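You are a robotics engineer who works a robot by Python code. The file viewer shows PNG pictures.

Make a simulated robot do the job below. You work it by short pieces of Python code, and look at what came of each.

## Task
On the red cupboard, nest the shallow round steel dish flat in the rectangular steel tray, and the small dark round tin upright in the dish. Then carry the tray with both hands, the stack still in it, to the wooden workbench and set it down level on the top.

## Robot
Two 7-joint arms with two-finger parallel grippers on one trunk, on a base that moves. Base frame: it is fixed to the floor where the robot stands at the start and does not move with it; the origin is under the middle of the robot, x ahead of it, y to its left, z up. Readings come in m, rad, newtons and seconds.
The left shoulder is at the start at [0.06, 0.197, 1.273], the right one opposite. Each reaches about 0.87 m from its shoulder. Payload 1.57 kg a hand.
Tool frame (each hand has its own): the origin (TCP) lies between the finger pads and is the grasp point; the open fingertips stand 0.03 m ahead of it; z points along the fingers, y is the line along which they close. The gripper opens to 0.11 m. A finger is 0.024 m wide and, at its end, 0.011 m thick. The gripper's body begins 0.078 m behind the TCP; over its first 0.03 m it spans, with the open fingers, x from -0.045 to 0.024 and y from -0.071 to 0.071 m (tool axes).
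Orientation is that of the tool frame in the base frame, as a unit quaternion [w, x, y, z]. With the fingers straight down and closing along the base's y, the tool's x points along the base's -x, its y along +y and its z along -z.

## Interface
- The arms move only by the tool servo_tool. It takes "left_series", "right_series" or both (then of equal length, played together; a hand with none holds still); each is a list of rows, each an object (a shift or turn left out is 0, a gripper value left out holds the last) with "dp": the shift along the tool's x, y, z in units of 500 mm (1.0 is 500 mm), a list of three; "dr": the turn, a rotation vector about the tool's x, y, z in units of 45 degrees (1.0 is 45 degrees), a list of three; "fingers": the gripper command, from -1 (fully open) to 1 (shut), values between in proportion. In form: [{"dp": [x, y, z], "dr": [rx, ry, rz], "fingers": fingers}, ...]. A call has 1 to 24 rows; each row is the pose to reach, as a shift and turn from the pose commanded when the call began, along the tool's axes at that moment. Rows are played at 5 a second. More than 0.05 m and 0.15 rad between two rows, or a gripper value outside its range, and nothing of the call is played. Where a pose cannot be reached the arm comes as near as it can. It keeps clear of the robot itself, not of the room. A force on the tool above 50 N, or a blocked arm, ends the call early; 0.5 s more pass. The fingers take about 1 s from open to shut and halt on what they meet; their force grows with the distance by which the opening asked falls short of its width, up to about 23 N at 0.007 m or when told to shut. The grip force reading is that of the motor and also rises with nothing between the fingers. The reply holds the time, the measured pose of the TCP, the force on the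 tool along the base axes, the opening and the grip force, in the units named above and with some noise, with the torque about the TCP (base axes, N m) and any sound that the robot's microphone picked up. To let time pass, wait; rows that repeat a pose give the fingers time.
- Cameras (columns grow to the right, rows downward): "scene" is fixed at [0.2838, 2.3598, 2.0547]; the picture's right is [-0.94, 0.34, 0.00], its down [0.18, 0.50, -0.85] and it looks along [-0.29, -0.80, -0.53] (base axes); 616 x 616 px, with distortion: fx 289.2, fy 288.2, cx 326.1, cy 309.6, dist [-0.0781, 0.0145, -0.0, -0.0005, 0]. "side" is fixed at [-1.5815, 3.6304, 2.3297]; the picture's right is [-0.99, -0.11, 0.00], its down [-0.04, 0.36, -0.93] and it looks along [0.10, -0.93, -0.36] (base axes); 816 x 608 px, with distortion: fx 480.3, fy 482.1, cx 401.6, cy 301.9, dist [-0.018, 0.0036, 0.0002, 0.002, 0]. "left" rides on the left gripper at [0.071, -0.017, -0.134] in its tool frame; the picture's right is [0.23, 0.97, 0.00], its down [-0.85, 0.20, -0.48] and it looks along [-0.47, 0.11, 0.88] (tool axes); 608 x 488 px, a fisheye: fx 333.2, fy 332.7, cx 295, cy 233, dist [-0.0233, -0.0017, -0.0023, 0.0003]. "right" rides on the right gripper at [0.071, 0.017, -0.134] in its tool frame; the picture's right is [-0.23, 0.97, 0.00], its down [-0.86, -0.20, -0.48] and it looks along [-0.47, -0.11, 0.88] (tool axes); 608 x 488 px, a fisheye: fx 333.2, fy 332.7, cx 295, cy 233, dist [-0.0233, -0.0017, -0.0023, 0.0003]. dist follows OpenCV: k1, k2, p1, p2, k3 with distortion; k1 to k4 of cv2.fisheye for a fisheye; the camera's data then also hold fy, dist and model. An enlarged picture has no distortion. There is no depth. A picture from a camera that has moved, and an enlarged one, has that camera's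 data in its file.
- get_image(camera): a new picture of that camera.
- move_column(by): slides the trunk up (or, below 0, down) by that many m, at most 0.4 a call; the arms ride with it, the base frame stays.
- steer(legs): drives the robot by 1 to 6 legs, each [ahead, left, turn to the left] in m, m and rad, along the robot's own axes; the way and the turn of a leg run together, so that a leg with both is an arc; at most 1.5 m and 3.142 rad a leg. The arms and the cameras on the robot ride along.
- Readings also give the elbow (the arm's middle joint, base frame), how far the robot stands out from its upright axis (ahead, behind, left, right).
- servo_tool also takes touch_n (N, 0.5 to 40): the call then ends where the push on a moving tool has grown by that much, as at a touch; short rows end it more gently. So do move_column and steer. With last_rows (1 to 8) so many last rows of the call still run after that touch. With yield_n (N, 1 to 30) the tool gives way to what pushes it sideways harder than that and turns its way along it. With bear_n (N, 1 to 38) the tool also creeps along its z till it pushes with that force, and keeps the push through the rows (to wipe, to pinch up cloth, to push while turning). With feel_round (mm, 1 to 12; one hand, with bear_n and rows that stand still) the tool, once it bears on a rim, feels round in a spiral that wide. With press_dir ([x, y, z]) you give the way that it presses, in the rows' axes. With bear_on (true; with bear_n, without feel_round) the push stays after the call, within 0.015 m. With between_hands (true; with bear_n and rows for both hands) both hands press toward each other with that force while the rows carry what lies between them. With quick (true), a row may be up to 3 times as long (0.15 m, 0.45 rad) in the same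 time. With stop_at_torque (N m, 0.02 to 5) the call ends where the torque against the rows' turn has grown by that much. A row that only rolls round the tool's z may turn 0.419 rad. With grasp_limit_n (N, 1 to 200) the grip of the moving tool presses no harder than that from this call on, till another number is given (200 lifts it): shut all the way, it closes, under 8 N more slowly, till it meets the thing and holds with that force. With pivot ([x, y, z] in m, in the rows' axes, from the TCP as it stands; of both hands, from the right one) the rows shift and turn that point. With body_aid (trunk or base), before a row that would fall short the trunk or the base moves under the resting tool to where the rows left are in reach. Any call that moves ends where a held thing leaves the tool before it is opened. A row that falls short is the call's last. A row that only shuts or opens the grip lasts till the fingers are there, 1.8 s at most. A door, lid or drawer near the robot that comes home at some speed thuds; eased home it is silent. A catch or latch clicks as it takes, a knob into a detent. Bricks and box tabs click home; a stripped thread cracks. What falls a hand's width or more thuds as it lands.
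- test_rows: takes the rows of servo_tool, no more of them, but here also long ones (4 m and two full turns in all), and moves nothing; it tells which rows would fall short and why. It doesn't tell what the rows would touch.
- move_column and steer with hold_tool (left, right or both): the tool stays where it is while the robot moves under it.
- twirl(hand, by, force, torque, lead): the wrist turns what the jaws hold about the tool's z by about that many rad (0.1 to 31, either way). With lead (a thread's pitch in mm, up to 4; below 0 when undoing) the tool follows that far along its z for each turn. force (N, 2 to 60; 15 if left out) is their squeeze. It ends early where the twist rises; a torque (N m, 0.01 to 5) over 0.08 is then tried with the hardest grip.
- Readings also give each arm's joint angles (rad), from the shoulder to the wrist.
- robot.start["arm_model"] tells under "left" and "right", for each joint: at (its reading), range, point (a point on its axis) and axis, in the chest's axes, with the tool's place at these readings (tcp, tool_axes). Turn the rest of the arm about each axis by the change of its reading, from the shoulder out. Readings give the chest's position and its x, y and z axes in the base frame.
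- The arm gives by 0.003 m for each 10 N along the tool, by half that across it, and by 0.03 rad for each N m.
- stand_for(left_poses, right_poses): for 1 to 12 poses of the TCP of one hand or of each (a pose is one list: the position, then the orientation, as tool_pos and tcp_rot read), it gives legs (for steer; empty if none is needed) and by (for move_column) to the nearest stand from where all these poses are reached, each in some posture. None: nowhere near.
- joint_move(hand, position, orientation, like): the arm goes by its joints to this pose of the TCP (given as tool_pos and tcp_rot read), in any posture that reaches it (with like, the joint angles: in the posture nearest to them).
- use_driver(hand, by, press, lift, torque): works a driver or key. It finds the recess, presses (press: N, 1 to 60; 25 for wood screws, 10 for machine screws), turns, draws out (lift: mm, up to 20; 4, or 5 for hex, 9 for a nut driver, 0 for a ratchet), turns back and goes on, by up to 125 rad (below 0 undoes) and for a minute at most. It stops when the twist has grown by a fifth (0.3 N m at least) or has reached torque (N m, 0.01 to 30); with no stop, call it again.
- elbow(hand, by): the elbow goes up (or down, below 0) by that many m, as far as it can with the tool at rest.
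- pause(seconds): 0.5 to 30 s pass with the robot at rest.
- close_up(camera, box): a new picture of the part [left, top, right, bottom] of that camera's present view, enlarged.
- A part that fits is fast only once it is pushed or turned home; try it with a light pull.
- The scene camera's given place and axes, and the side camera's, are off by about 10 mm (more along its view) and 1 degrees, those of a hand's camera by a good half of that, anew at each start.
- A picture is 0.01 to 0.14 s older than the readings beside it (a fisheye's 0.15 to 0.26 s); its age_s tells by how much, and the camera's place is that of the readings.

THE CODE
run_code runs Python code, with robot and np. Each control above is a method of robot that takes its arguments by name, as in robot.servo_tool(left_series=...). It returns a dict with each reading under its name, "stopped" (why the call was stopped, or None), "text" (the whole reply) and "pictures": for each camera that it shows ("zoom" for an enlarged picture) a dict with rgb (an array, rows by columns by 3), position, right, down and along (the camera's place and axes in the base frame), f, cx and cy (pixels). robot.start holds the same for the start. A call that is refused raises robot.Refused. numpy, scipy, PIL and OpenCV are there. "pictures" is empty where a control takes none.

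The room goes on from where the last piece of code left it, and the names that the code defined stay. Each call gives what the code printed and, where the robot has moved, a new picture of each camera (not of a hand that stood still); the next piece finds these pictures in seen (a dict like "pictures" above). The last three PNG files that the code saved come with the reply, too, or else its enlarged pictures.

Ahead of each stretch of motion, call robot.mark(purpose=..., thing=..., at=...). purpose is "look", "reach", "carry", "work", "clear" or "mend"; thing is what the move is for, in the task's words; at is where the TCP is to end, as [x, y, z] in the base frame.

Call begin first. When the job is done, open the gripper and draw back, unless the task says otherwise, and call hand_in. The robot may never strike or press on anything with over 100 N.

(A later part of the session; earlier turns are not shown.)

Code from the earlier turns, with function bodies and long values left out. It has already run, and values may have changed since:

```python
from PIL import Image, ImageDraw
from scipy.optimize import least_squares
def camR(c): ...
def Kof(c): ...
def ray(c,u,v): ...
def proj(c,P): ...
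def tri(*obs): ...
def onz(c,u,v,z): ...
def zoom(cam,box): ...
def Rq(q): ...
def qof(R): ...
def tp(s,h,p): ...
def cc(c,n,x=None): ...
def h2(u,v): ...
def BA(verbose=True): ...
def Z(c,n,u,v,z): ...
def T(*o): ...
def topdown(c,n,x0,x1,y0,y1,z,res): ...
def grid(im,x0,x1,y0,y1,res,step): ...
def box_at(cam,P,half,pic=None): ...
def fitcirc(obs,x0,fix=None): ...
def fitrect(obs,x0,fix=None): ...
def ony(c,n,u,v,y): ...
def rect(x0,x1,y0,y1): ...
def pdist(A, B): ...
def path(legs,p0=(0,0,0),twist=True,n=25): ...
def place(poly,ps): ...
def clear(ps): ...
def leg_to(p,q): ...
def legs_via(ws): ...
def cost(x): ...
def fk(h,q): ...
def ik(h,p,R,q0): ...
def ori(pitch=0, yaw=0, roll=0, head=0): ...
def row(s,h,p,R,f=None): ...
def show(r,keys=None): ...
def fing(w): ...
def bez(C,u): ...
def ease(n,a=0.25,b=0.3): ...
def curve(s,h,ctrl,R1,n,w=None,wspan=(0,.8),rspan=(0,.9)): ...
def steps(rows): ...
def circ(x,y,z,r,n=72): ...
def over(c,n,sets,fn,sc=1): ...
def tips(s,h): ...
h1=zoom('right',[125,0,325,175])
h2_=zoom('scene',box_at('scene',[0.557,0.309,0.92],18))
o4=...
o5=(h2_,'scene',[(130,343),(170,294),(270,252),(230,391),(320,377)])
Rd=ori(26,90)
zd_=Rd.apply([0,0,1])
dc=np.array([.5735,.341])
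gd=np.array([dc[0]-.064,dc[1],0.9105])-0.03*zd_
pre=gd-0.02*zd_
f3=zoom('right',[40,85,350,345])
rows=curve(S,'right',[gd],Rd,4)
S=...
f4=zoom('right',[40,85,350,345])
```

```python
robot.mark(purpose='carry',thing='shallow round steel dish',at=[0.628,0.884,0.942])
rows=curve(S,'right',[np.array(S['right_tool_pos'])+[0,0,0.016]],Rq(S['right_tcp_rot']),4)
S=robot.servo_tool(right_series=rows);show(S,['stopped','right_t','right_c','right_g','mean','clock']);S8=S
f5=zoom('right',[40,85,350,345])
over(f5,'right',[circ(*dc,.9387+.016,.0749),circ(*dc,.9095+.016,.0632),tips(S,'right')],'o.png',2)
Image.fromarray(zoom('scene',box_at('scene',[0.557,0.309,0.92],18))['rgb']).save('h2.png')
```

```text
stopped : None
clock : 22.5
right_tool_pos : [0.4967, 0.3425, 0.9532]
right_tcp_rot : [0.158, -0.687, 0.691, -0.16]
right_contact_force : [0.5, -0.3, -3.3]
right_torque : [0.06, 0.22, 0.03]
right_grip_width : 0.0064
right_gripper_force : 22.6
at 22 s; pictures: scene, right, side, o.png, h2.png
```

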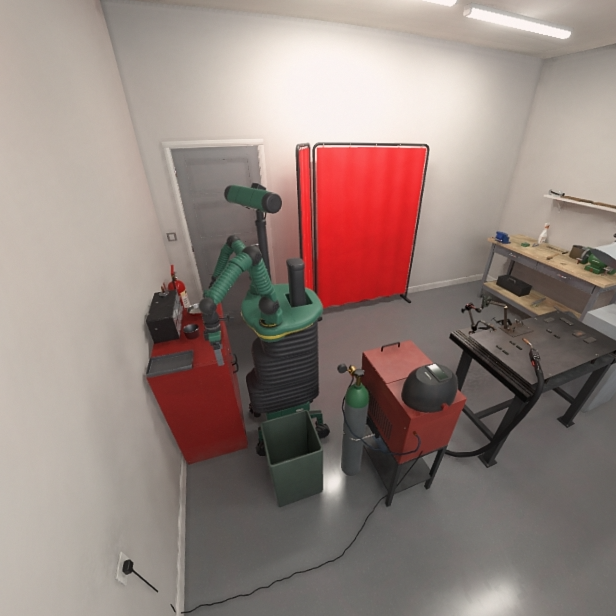

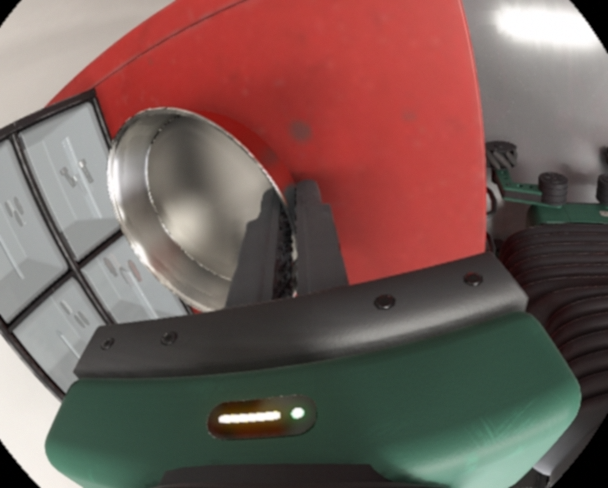

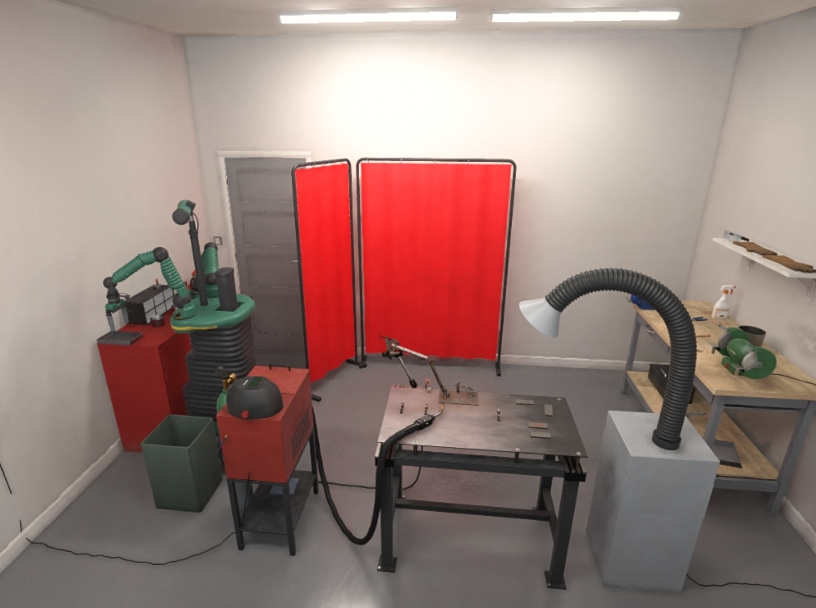

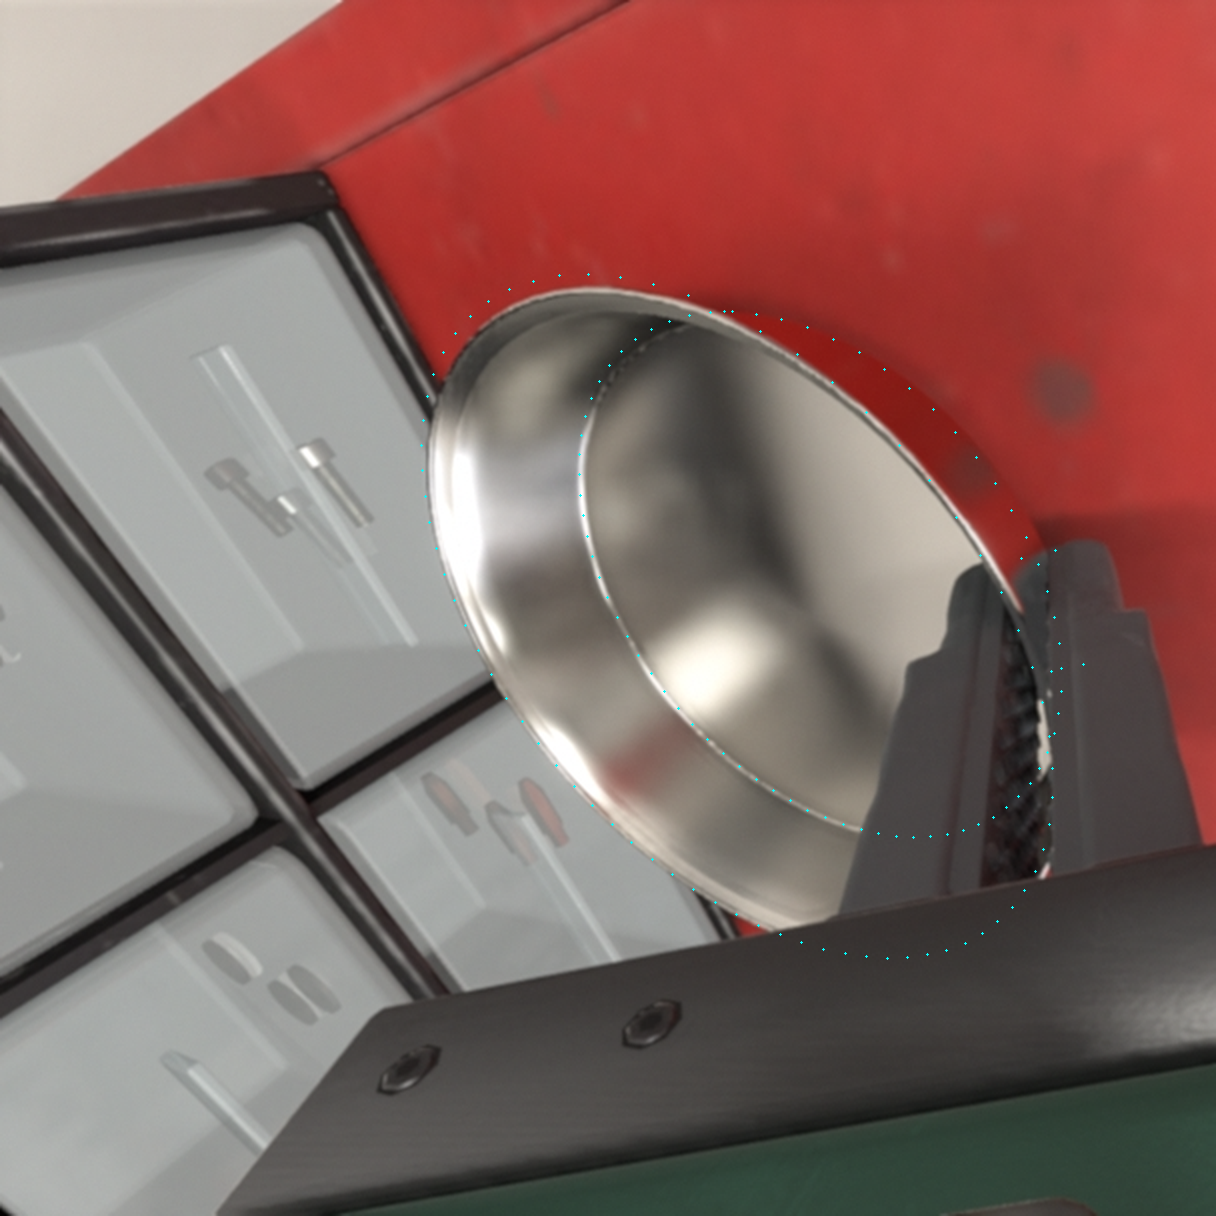

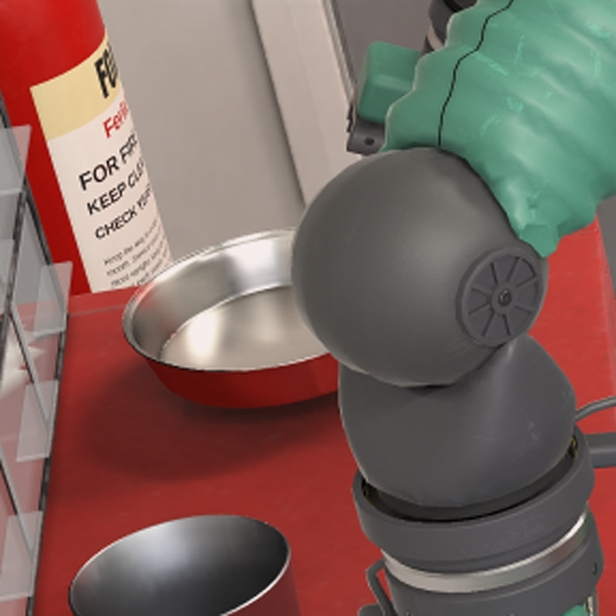

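```python
hov=np.array([0.629,0.884,0.990])
ctrl=[[.495,.345,1.07],[.49,.45,1.04],[.49,.70,1.035],[.60,.89,1.05],hov]
print(bez([S['right_tool_pos']]+ctrl,np.linspace(0,1,15)))
rows=curve(S,'right',ctrl,Rd,24)
print(steps(rows));t=robot.test_rows(right_series=rows)['text'];print(t)
if t.startswith('every row'):
    S=robot.servo_tool(right_series=rows);show(S,['stopped','right','chest','trunk']);S9=S
    g1=zoom('right',[40,85,350,345]);g2=zoom('scene',box_at('scene',[0.70,0.885,0.95],30));g3=zoom('side',box_at('side',[0.70,0.885,0.95],30))
```

```text
[[0.4967 0.3425 0.9532]
 [0.496  0.3487 0.988 ]
 [0.4952 0.3659 1.0113]
 [0.495  0.394  1.026 ]
 [0.496  0.432  1.0346]
 [0.4988 0.4788 1.0389]
 [0.5042 0.5324 1.0405]
 [0.5125 0.5907 1.0404]
 [0.5242 0.651  1.0392]
 [0.5391 0.7104 1.0369]
 [0.5569 0.766  1.0335]
 [0.5766 0.8144 1.0282]
 [0.5967 0.8524 1.0201]
 [0.6152 0.8766 1.0079]
 [0.629  0.884  0.99  ]]
(np.float64(0.0333), np.float64(0.0))
every row is in reach
stopped : None
right_tool_pos : [0.6282, 0.8824, 0.9914]
right_tcp_rot : [-0.16, 0.691, -0.687, 0.158]
right_contact_force : [-0.2, 1.2, -2.7]
right_torque : [0.0, 0.23, 0.0]
right_grip_width : 0.0055
right_gripper_force : 23.6
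right_joint angles : [0.063, 1.19, 0.955, 1.613, -1.696, 0.929, 0.047]
right_elbow : [0.4147, 0.6333, 1.368]
right joints allow a turn about the tool's z of : [2.967, -2.967]
trunk travel left (down, up) : [-0.768, 0.222]
chest position : [0.0603, 0.8211, 1.2727]
at 29 s; pictures: scene, right, side, 072_zoom.png, 073_zoom.png, 074_zoom.png
```

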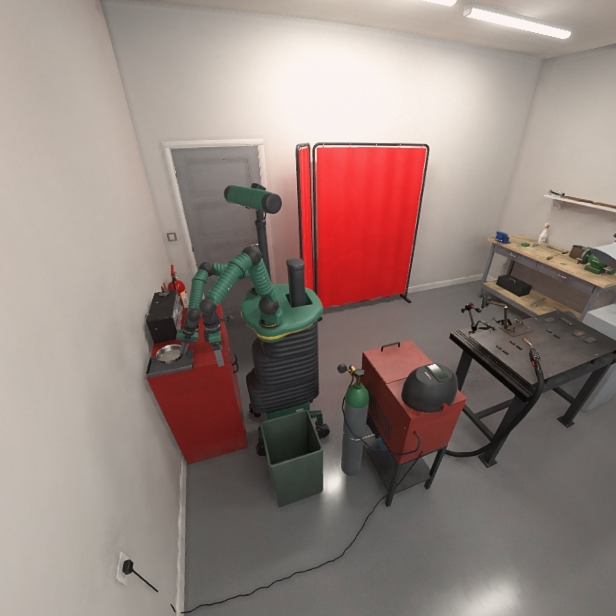

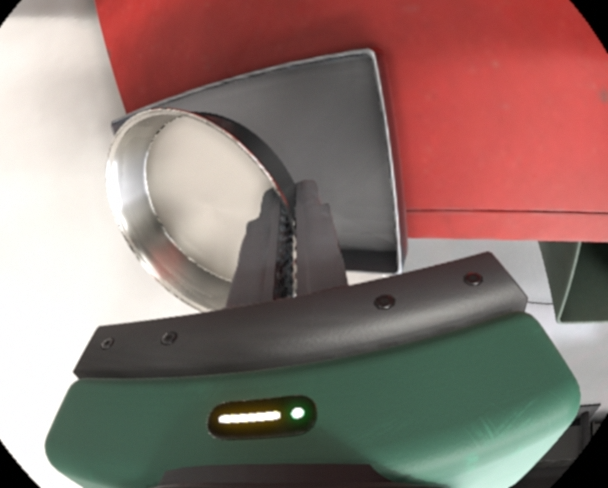

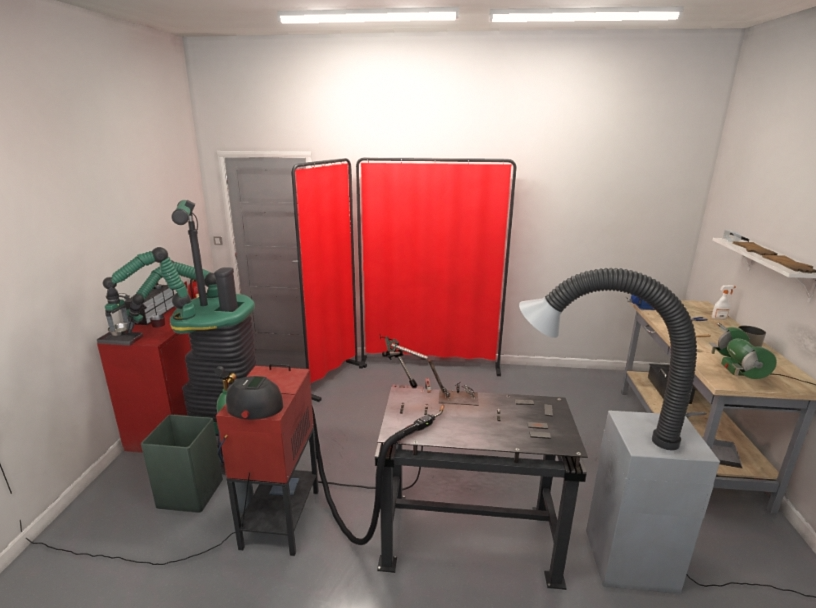

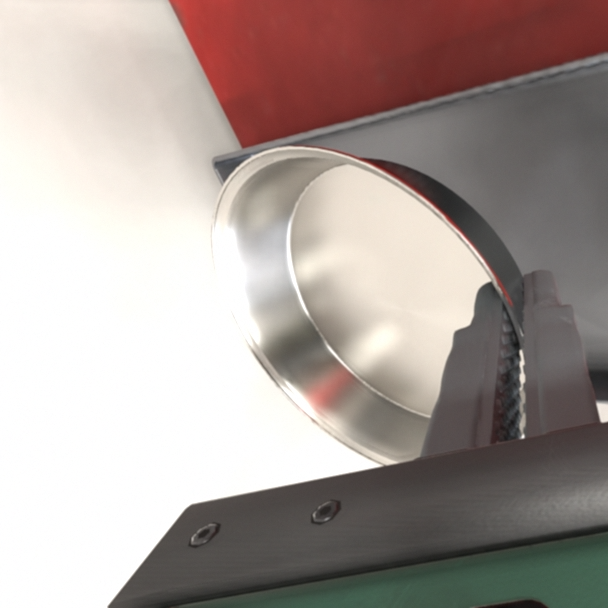

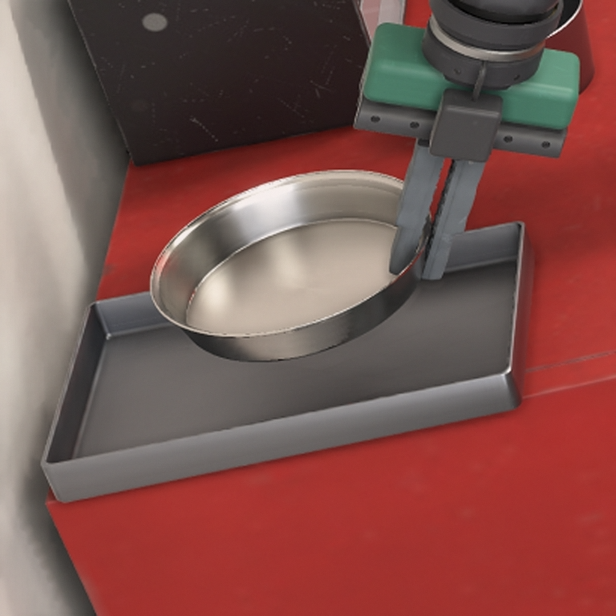

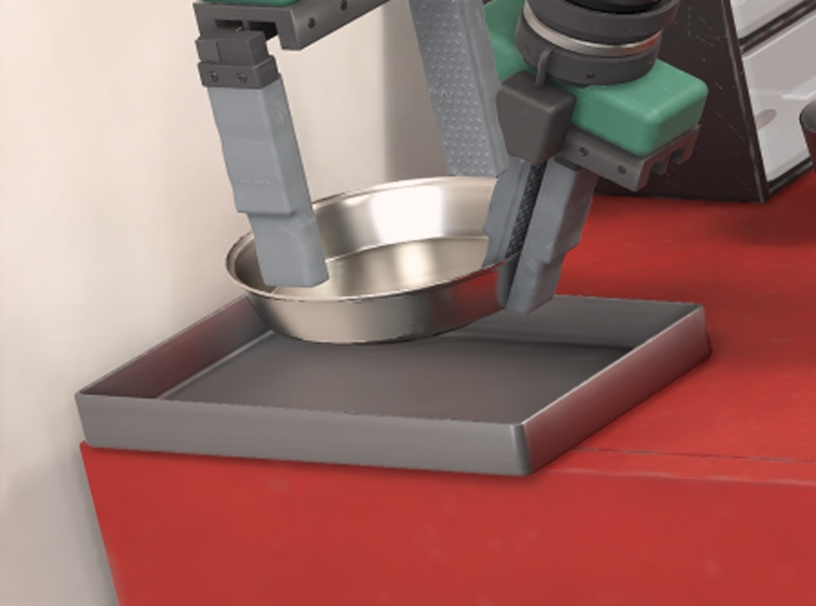

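```python
P9=dict(seen)
def fitdisc(obs,x0,r):
    rs=[ray(cc(c,n),*p) for c,n,ps in obs for p in ps]
    def f(x):
        nn=np.array([x[3],x[4],1]);return [np.linalg.norm(o+d*((x[:3]-o)@nn)/(d@nn)-x[:3])-r for o,d in rs]
    s=least_squares(f,list(x0)+[0,0]);return s.x,np.abs(s.fun).max()
oa=(g1,'right',[(211,240),(228,178),(290,145),(360,160),(440,211),(495,277),(235,325),(300,410),(380,463)])
ob=(g2,'scene',[(150,287),(190,224),(270,182),(340,169),(400,180),(235,337),(320,320),(400,275),(172,322)])
oc=(g3,'side',[(225,265),(248,231),(360,188),(460,176),(330,302),(420,290),(490,266)])
print(fitdisc([oa,ob,oc],[.705,.884,.99],.0749),fitdisc([oa],[.705,.884,.99],.0749),fitdisc([ob,oc],[.705,.884,.99],.0749))
def rectpts(x,n=25):
    c,s=np.cos(x[3]),np.sin(x[3]);t=np.linspace(-.5,.5,n);o=np.ones(n)*.5
    uv=np.concatenate([np.c_[t,o],np.c_[t,-o],np.c_[o,t],np.c_[-o,t]])*[x[4],x[5]]
    return np.c_[x[0]+c*uv[:,0]-s*uv[:,1],x[1]+s*uv[:,0]+c*uv[:,1],np.full(len(uv),x[2])]
TR=np.array([0.7158,0.8833,0.9277,-0.0146,0.2481,0.1465])
g4=zoom('right',[95,20,425,300]);over(g4,'right',[rectpts(TR)],'o.png',2)
g5=zoom('left',[10,170,130,300]);over(g5,'left',[rectpts(TR)],'o2.png',1)
```

```text
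(array([ 0.7009,  0.8865,  0.9933, -0.0271,  0.0189]), np.float64(0.0020002950234238315)) (array([ 0.7046,  0.8862,  0.9913, -0.041 ,  0.0078]), np.float64(0.00028020016413767)) (array([ 0.7007,  0.8861,  0.993 , -0.0208,  0.021 ]), np.float64(0.0018421800197038624))
at 29 s; pictures: o.png, o2.png
```

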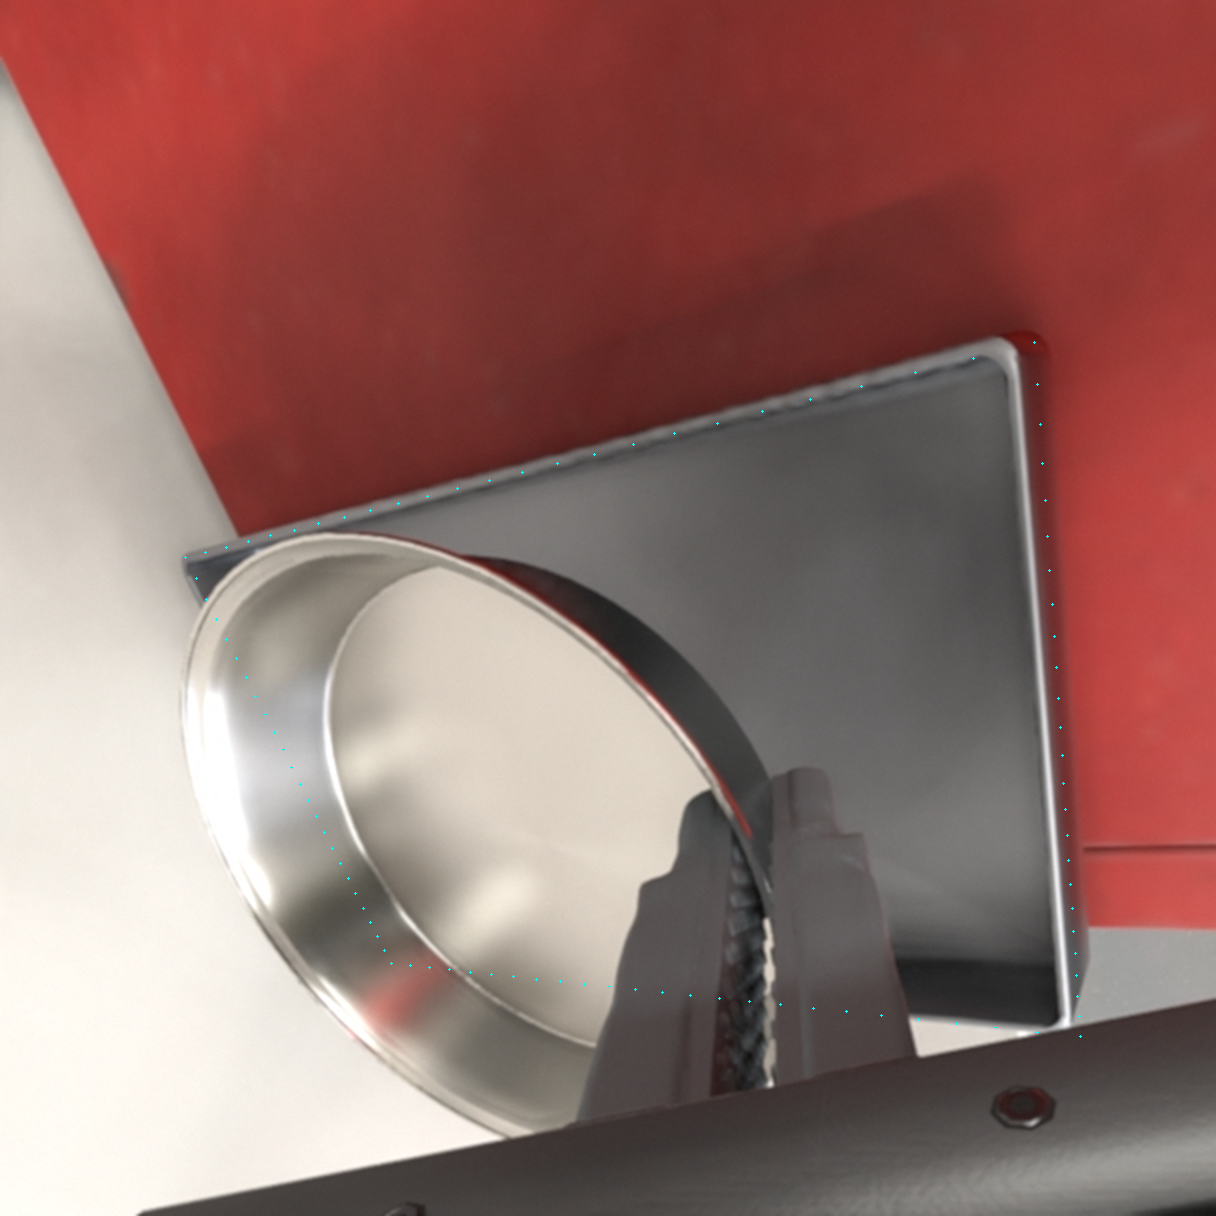

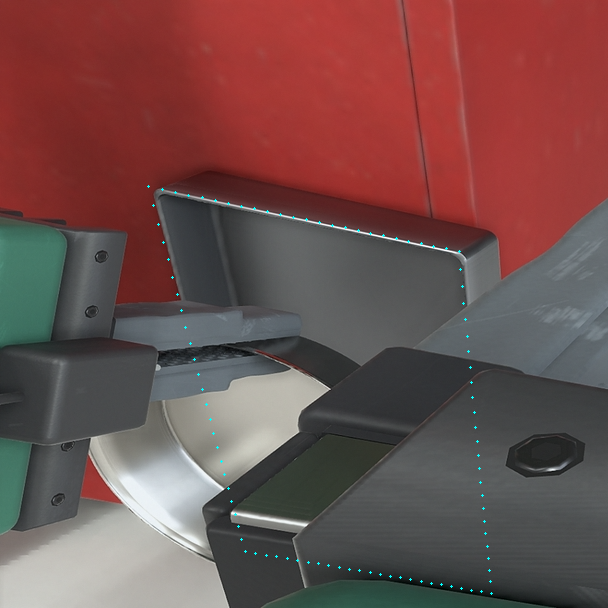

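```python
p=np.array(S['right_tool_pos']);e=p+[0.003,-0.0025,-0.052]
robot.mark(purpose='carry',thing='shallow round steel dish',at=e.tolist())
rows=curve(S,'right',[e+[0,0,0.045],e+[0,0,0.03],e],ori(24.5,90),12,rspan=(0,.5))
S=robot.servo_tool(right_series=rows,touch_n=4);show(S,['stopped','right_t','right_c','right_g']);S10=S
g1=zoom('right',[40,20,450,345]);g2=zoom('scene',box_at('scene',[0.70,0.885,0.95],30));g3=zoom('side',box_at('side',[0.70,0.885,0.95],30))
```

```text
stopped : stopped in row 12 (right hand): the force on the tool changed by as much as was asked; the commanded pose now lies on the row's line, as far along as the tool got
right_tool_pos : [0.6305, 0.8803, 0.9431]
right_tcp_rot : [0.15, -0.689, 0.692, -0.152]
right_contact_force : [0.7, -0.5, -2.7]
right_torque : [0.0, 0.2, -0.01]
right_grip_width : 0.0055
right_gripper_force : 23.3
stopped in row 12 (right hand) : the force on the tool changed by as much as was asked; the commanded pose now lies on the row's line, as far along as the tool got
at 32 s; pictures: scene, right, side, 079_zoom.png, 080_zoom.png, 081_zoom.png
```

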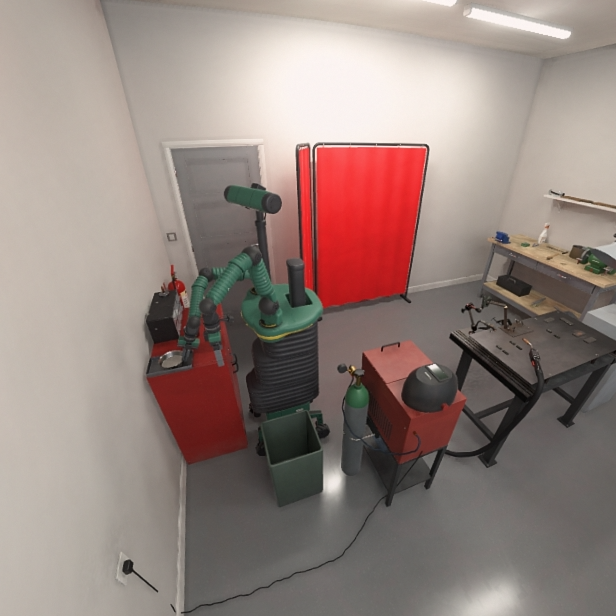

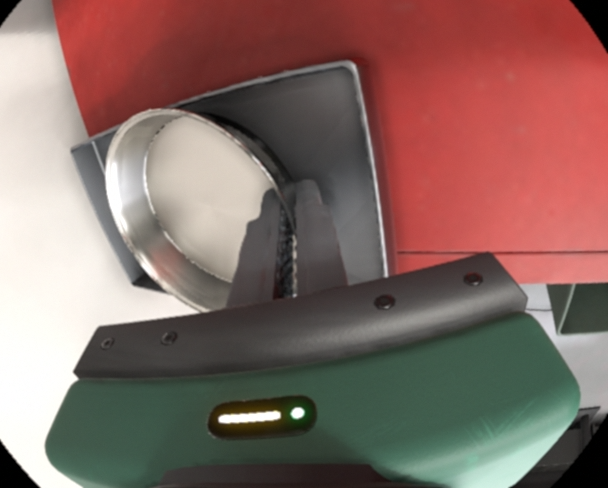

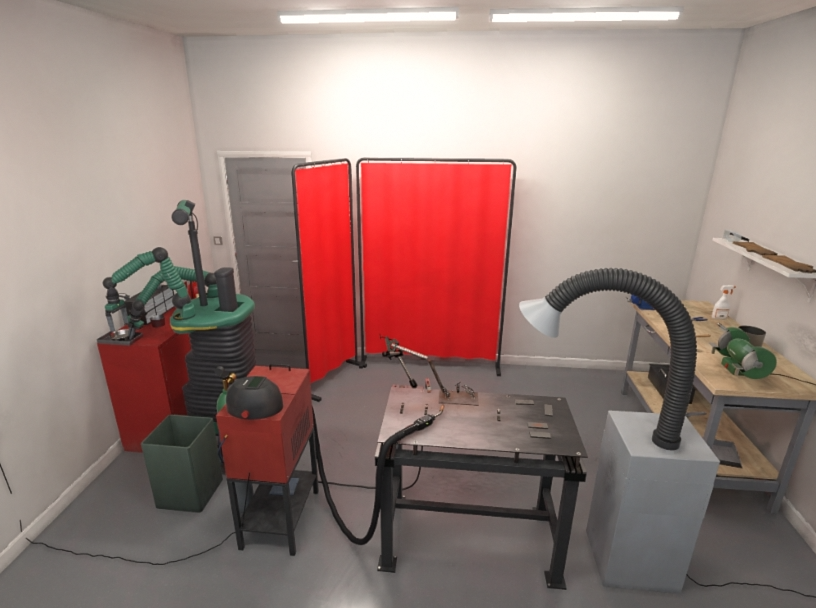

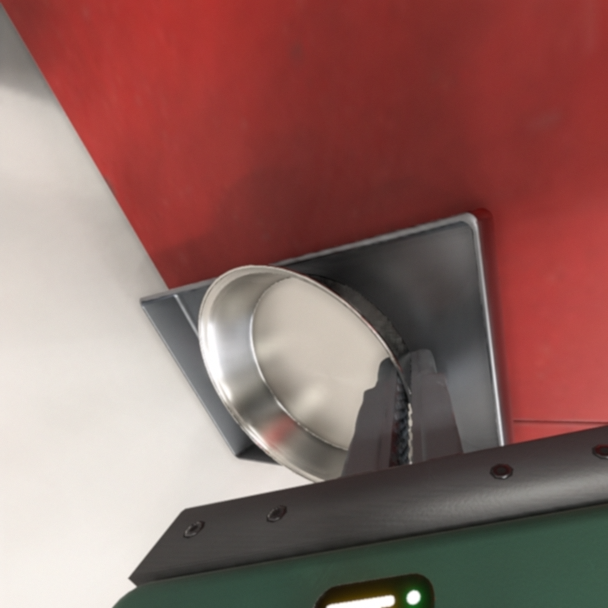

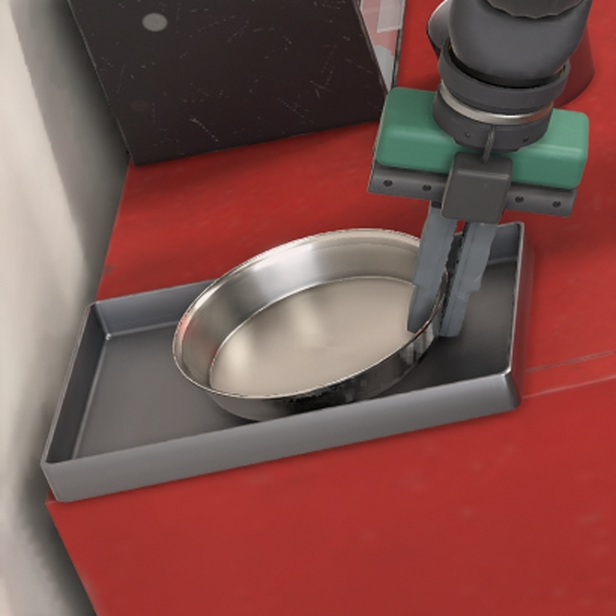

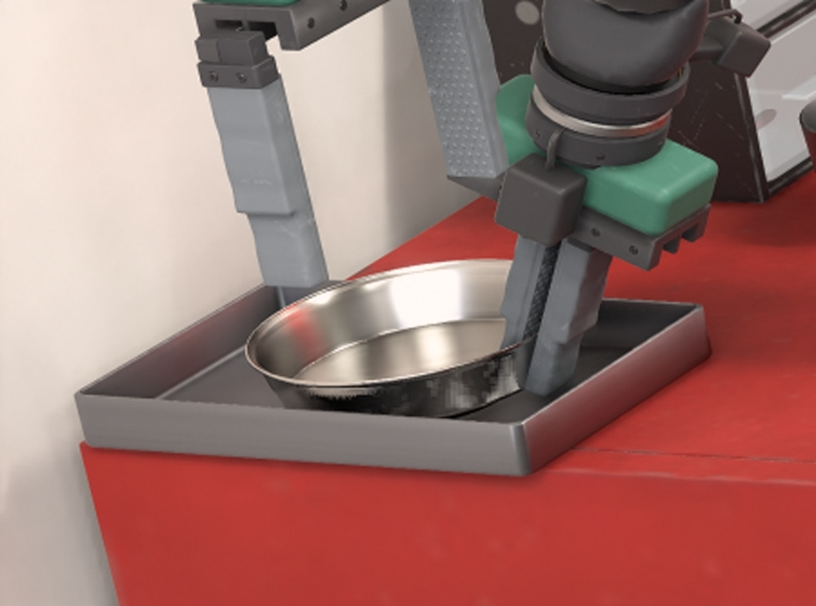

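```python
p=np.array(S['right_tool_pos']);R_=Rq(S['right_tcp_rot']);zt=R_.apply([0,0,1]);up=p-0.05*zt
robot.mark(purpose='clear',thing='shallow round steel dish',at=up.tolist())
rows=[{'fingers':fing(0.021)}]+curve(S,'right',[up],R_,4)
S=robot.servo_tool(right_series=rows);show(S,['stopped','right_t','right_c','right_g']);S11=S;P11=S['pictures']
Rt=ori(25);zt=Rt.apply([0,0,1]);tc=np.array([.6043,.6124,.957]);gt=tc-0.006*zt;pre=gt-0.055*zt
rows=curve(S,'right',[up+[-.025,0,.05],pre-0.06*zt+[0,.01,0],pre],Rt,17,w=0.11,wspan=(.15,.7),rspan=(0,1))
print(steps(rows));t=robot.test_rows(right_series=rows)['text'];print(t)
if t.startswith('every row') and S['stopped'] is None:
    robot.mark(purpose='reach',thing='small dark round tin',at=gt.tolist())
    S=robot.servo_tool(right_series=rows);show(S,['stopped','right']);S12=S;print(pre)
    f6=zoom('right',[150,90,460,340]);over(f6,'right',[circ(.6043,.6124,.957,.0499),circ(.6043,.6124,.898,.044),tips(S,'right')],'o.png',2)
    Image.fromarray(zoom('scene',box_at('scene',[0.70,0.885,0.95],30))['rgb']).save('h2.png')
```

```text
stopped : None
right_tool_pos : [0.6096, 0.881, 0.9882]
right_tcp_rot : [0.149, -0.69, 0.692, -0.152]
right_contact_force : [-0.7, -0.5, 0.5]
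right_torque : [0.02, 0.01, 0.01]
right_grip_width : 0.0208
right_gripper_force : 0.0
(np.float64(0.0224), np.float64(0.117))
every row is in reach
stopped : None
right_tool_pos : [0.578, 0.6129, 1.0114]
right_tcp_rot : [0.216, 0.0, 0.976, 0.003]
right_contact_force : [0.7, 1.1, 0.0]
right_torque : [0.0, -0.03, 0.01]
right_grip_width : 0.1097
right_gripper_force : 0.0
right_joint angles : [0.908, 1.007, 1.056, 2.147, -1.852, 0.703, 1.393]
right_elbow : [0.3081, 0.4283, 1.4213]
right joints allow a turn about the tool's z of : [2.269, -5.76]
[0.5785 0.6124 1.0123]
at 39 s; pictures: scene, right, side, o.png, h2.png
```

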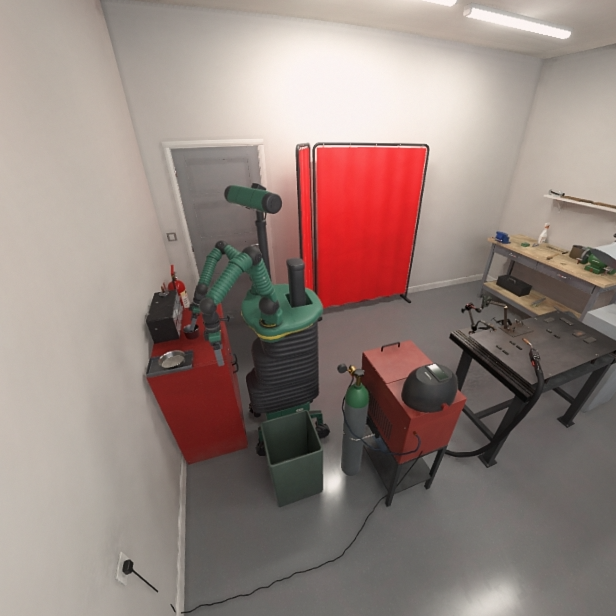

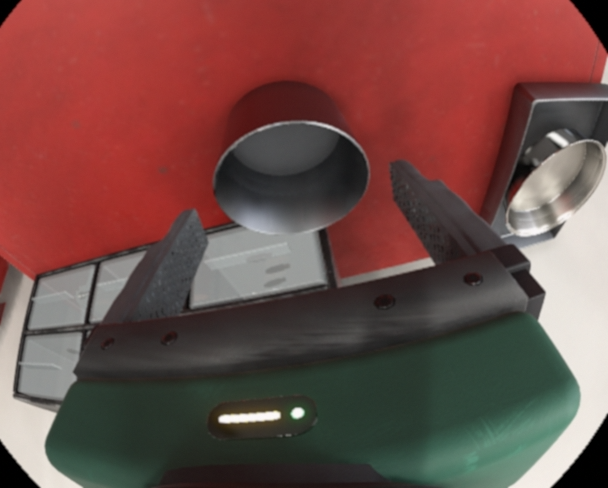

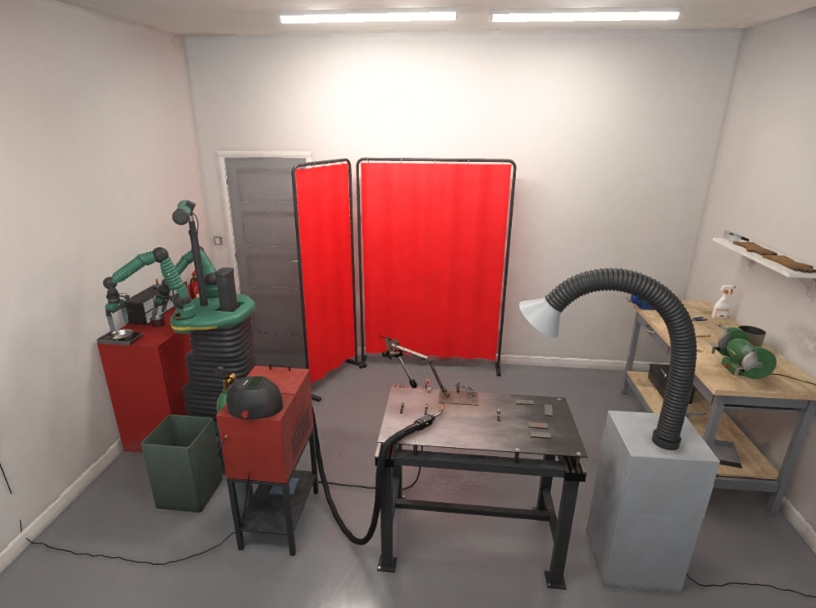

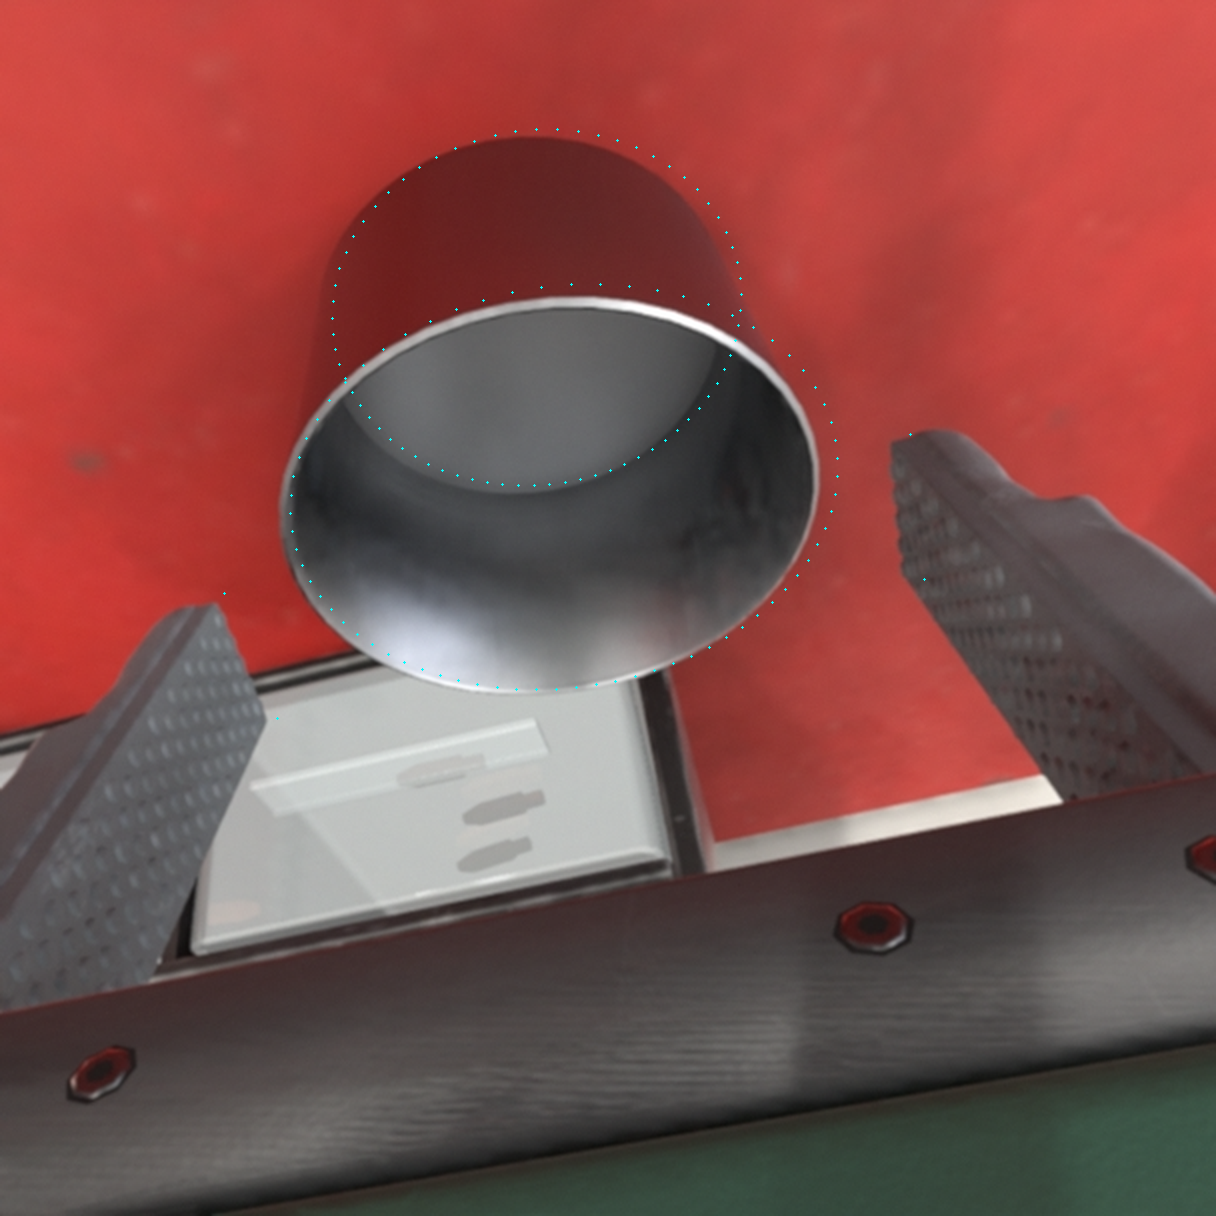

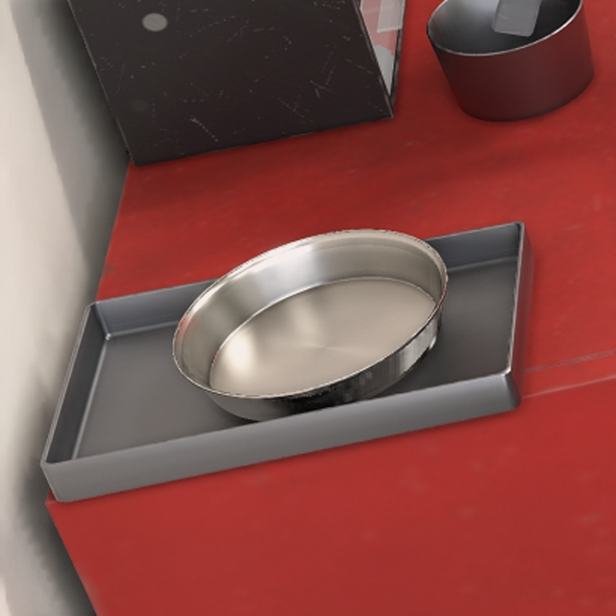

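```python
gs=zoom('scene',box_at('scene',[0.70,0.885,0.95],30));P12=dict(seen)
print('dish',fitdisc([(gs,'scene',[(173,345),(205,288),(280,246),(362,229),(425,243),(448,278),(420,335),(340,381),(255,397),(195,382)])],[.705,.884,.94],.0749))
gt=tc+[0.0005,-0.001,0]-0.005*zt
rows=curve(S,'right',[gt],Rt,7);rows.append(dict(rows[-1],fingers=1.0))
S=robot.servo_tool(right_series=rows);show(S,['stopped','right_t','right_c','right_g']);S13=S;print(gt)
f7=zoom('right',[150,90,460,340])
```

```text
dish (array([ 0.7022,  0.8831,  0.9444, -0.0235,  0.0075]), np.float64(0.000667328200254988))
stopped : None
right_tool_pos : [0.6037, 0.6111, 0.9651]
right_tcp_rot : [0.216, -0.001, 0.976, -0.003]
right_contact_force : [0.0, 0.0, 0.1]
right_torque : [-0.03, -0.01, 0.0]
right_grip_width : 0.0989
right_gripper_force : 22.7
[0.6027 0.6114 0.9615]
at 41 s; pictures: scene, right, side, 089_zoom.png, 091_zoom.png
```

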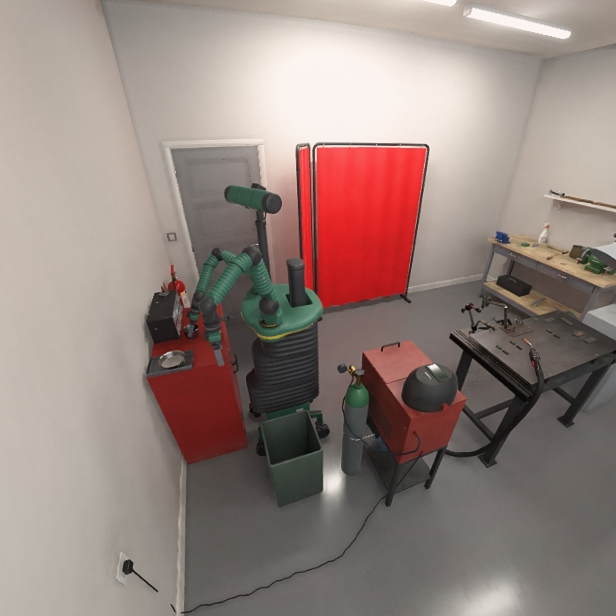

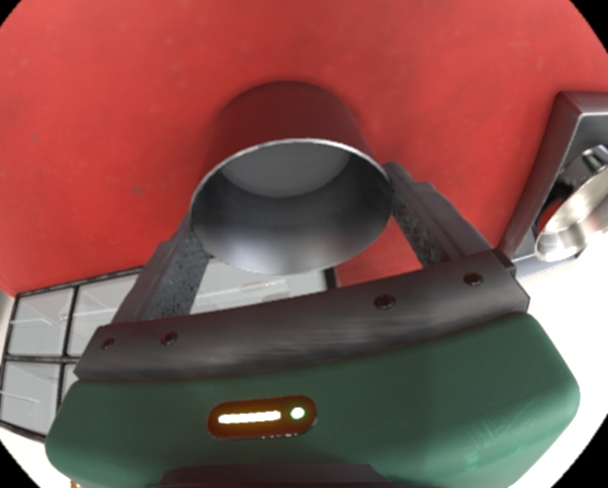

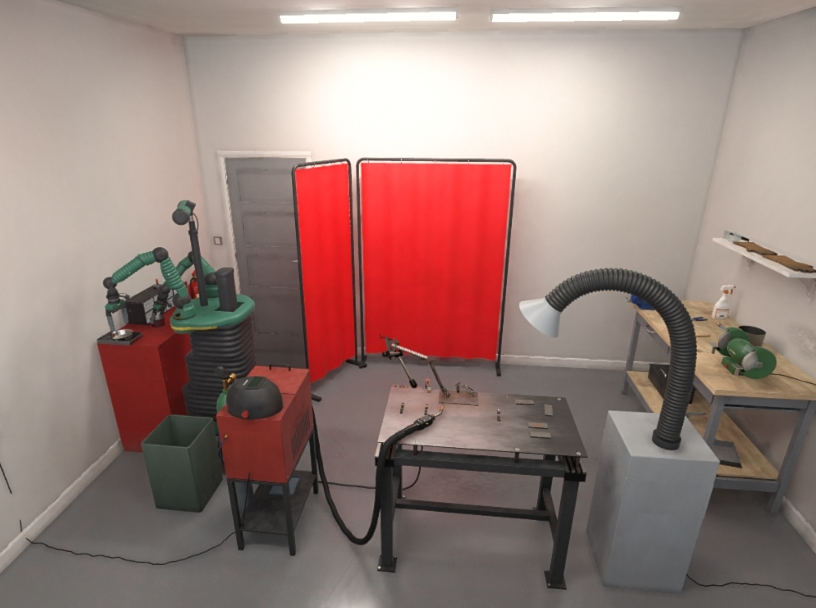

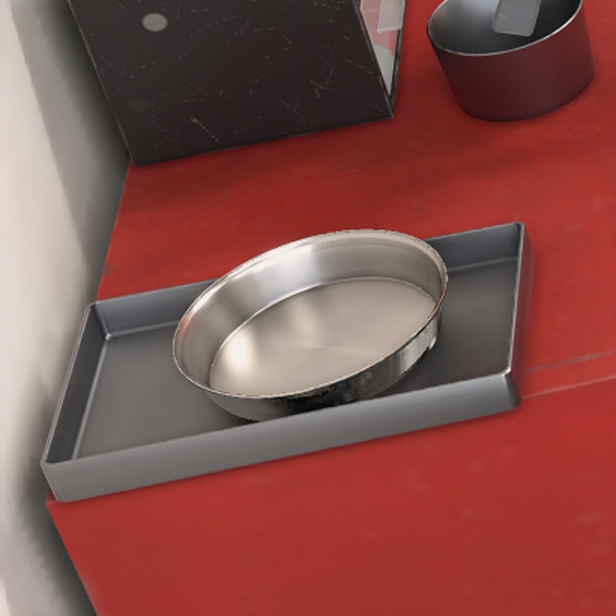

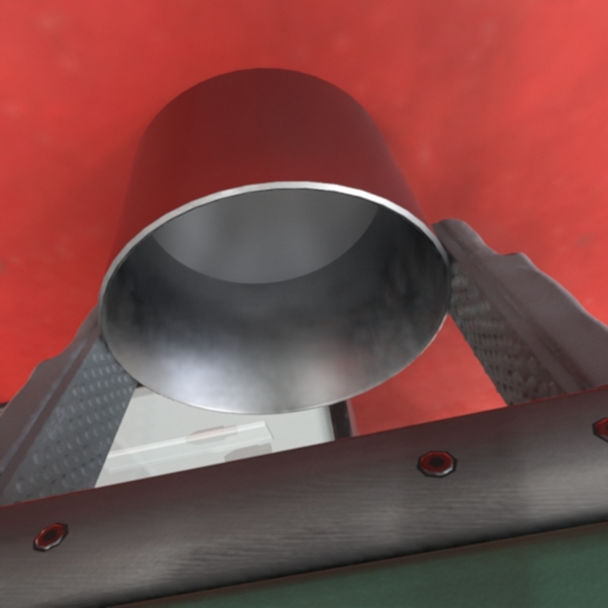

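```python
hov=np.array([0.7045,0.8835,1.000])
ctrl=[[.598,.612,1.05],[.60,.72,1.05],[.705,.885,1.085],hov]
print(bez([S['right_tool_pos']]+ctrl,np.linspace(0,1,13)))
rows=curve(S,'right',ctrl,Rt,18)
print(steps(rows));t=robot.test_rows(right_series=rows)['text'];print(t)
if t.startswith('every row'):
    robot.mark(purpose='carry',thing='small dark round tin',at=[0.7045,0.8835,0.978])
    S=robot.servo_tool(right_series=rows);show(S,['stopped','right','chest','trunk']);S14=S
    g1=zoom('right',[130,50,480,340]);g2=zoom('scene',box_at('scene',[0.70,0.885,0.95],30));g3=zoom('side',box_at('side',[0.70,0.885,0.95],30))
```

```text
[[0.6037 0.6111 0.9651]
 [0.6023 0.6157 0.9901]
 [0.6027 0.6285 1.0096]
 [0.6057 0.6484 1.0246]
 [0.6116 0.6741 1.0361]
 [0.6206 0.7044 1.0446]
 [0.6325 0.7377 1.0503]
 [0.6466 0.772  1.0532]
 [0.662  0.8055 1.0529]
 [0.6773 0.8359 1.0486]
 [0.6909 0.8608 1.0393]
 [0.7007 0.8776 1.0237]
 [0.7045 0.8835 1.    ]]
(np.float64(0.0254), np.float64(0.0))
every row is in reach
stopped : None
right_tool_pos : [0.7031, 0.882, 0.9992]
right_tcp_rot : [0.216, 0.0, 0.976, -0.001]
right_contact_force : [0.1, 0.4, -0.5]
right_torque : [-0.01, 0.02, 0.01]
right_grip_width : 0.0989
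right_gripper_force : 23.4
right_joint angles : [0.028, 1.344, 1.047, 1.218, -1.6, 0.998, 1.258]
right_elbow : [0.4245, 0.6438, 1.3241]
right joints allow a turn about the tool's z of : [1.745, -4.189]
trunk travel left (down, up) : [-0.769, 0.221]
chest position : [0.0598, 0.8211, 1.2719]
at 46 s; pictures: scene, right, side, 095_zoom.png, 096_zoom.png, 097_zoom.png
```

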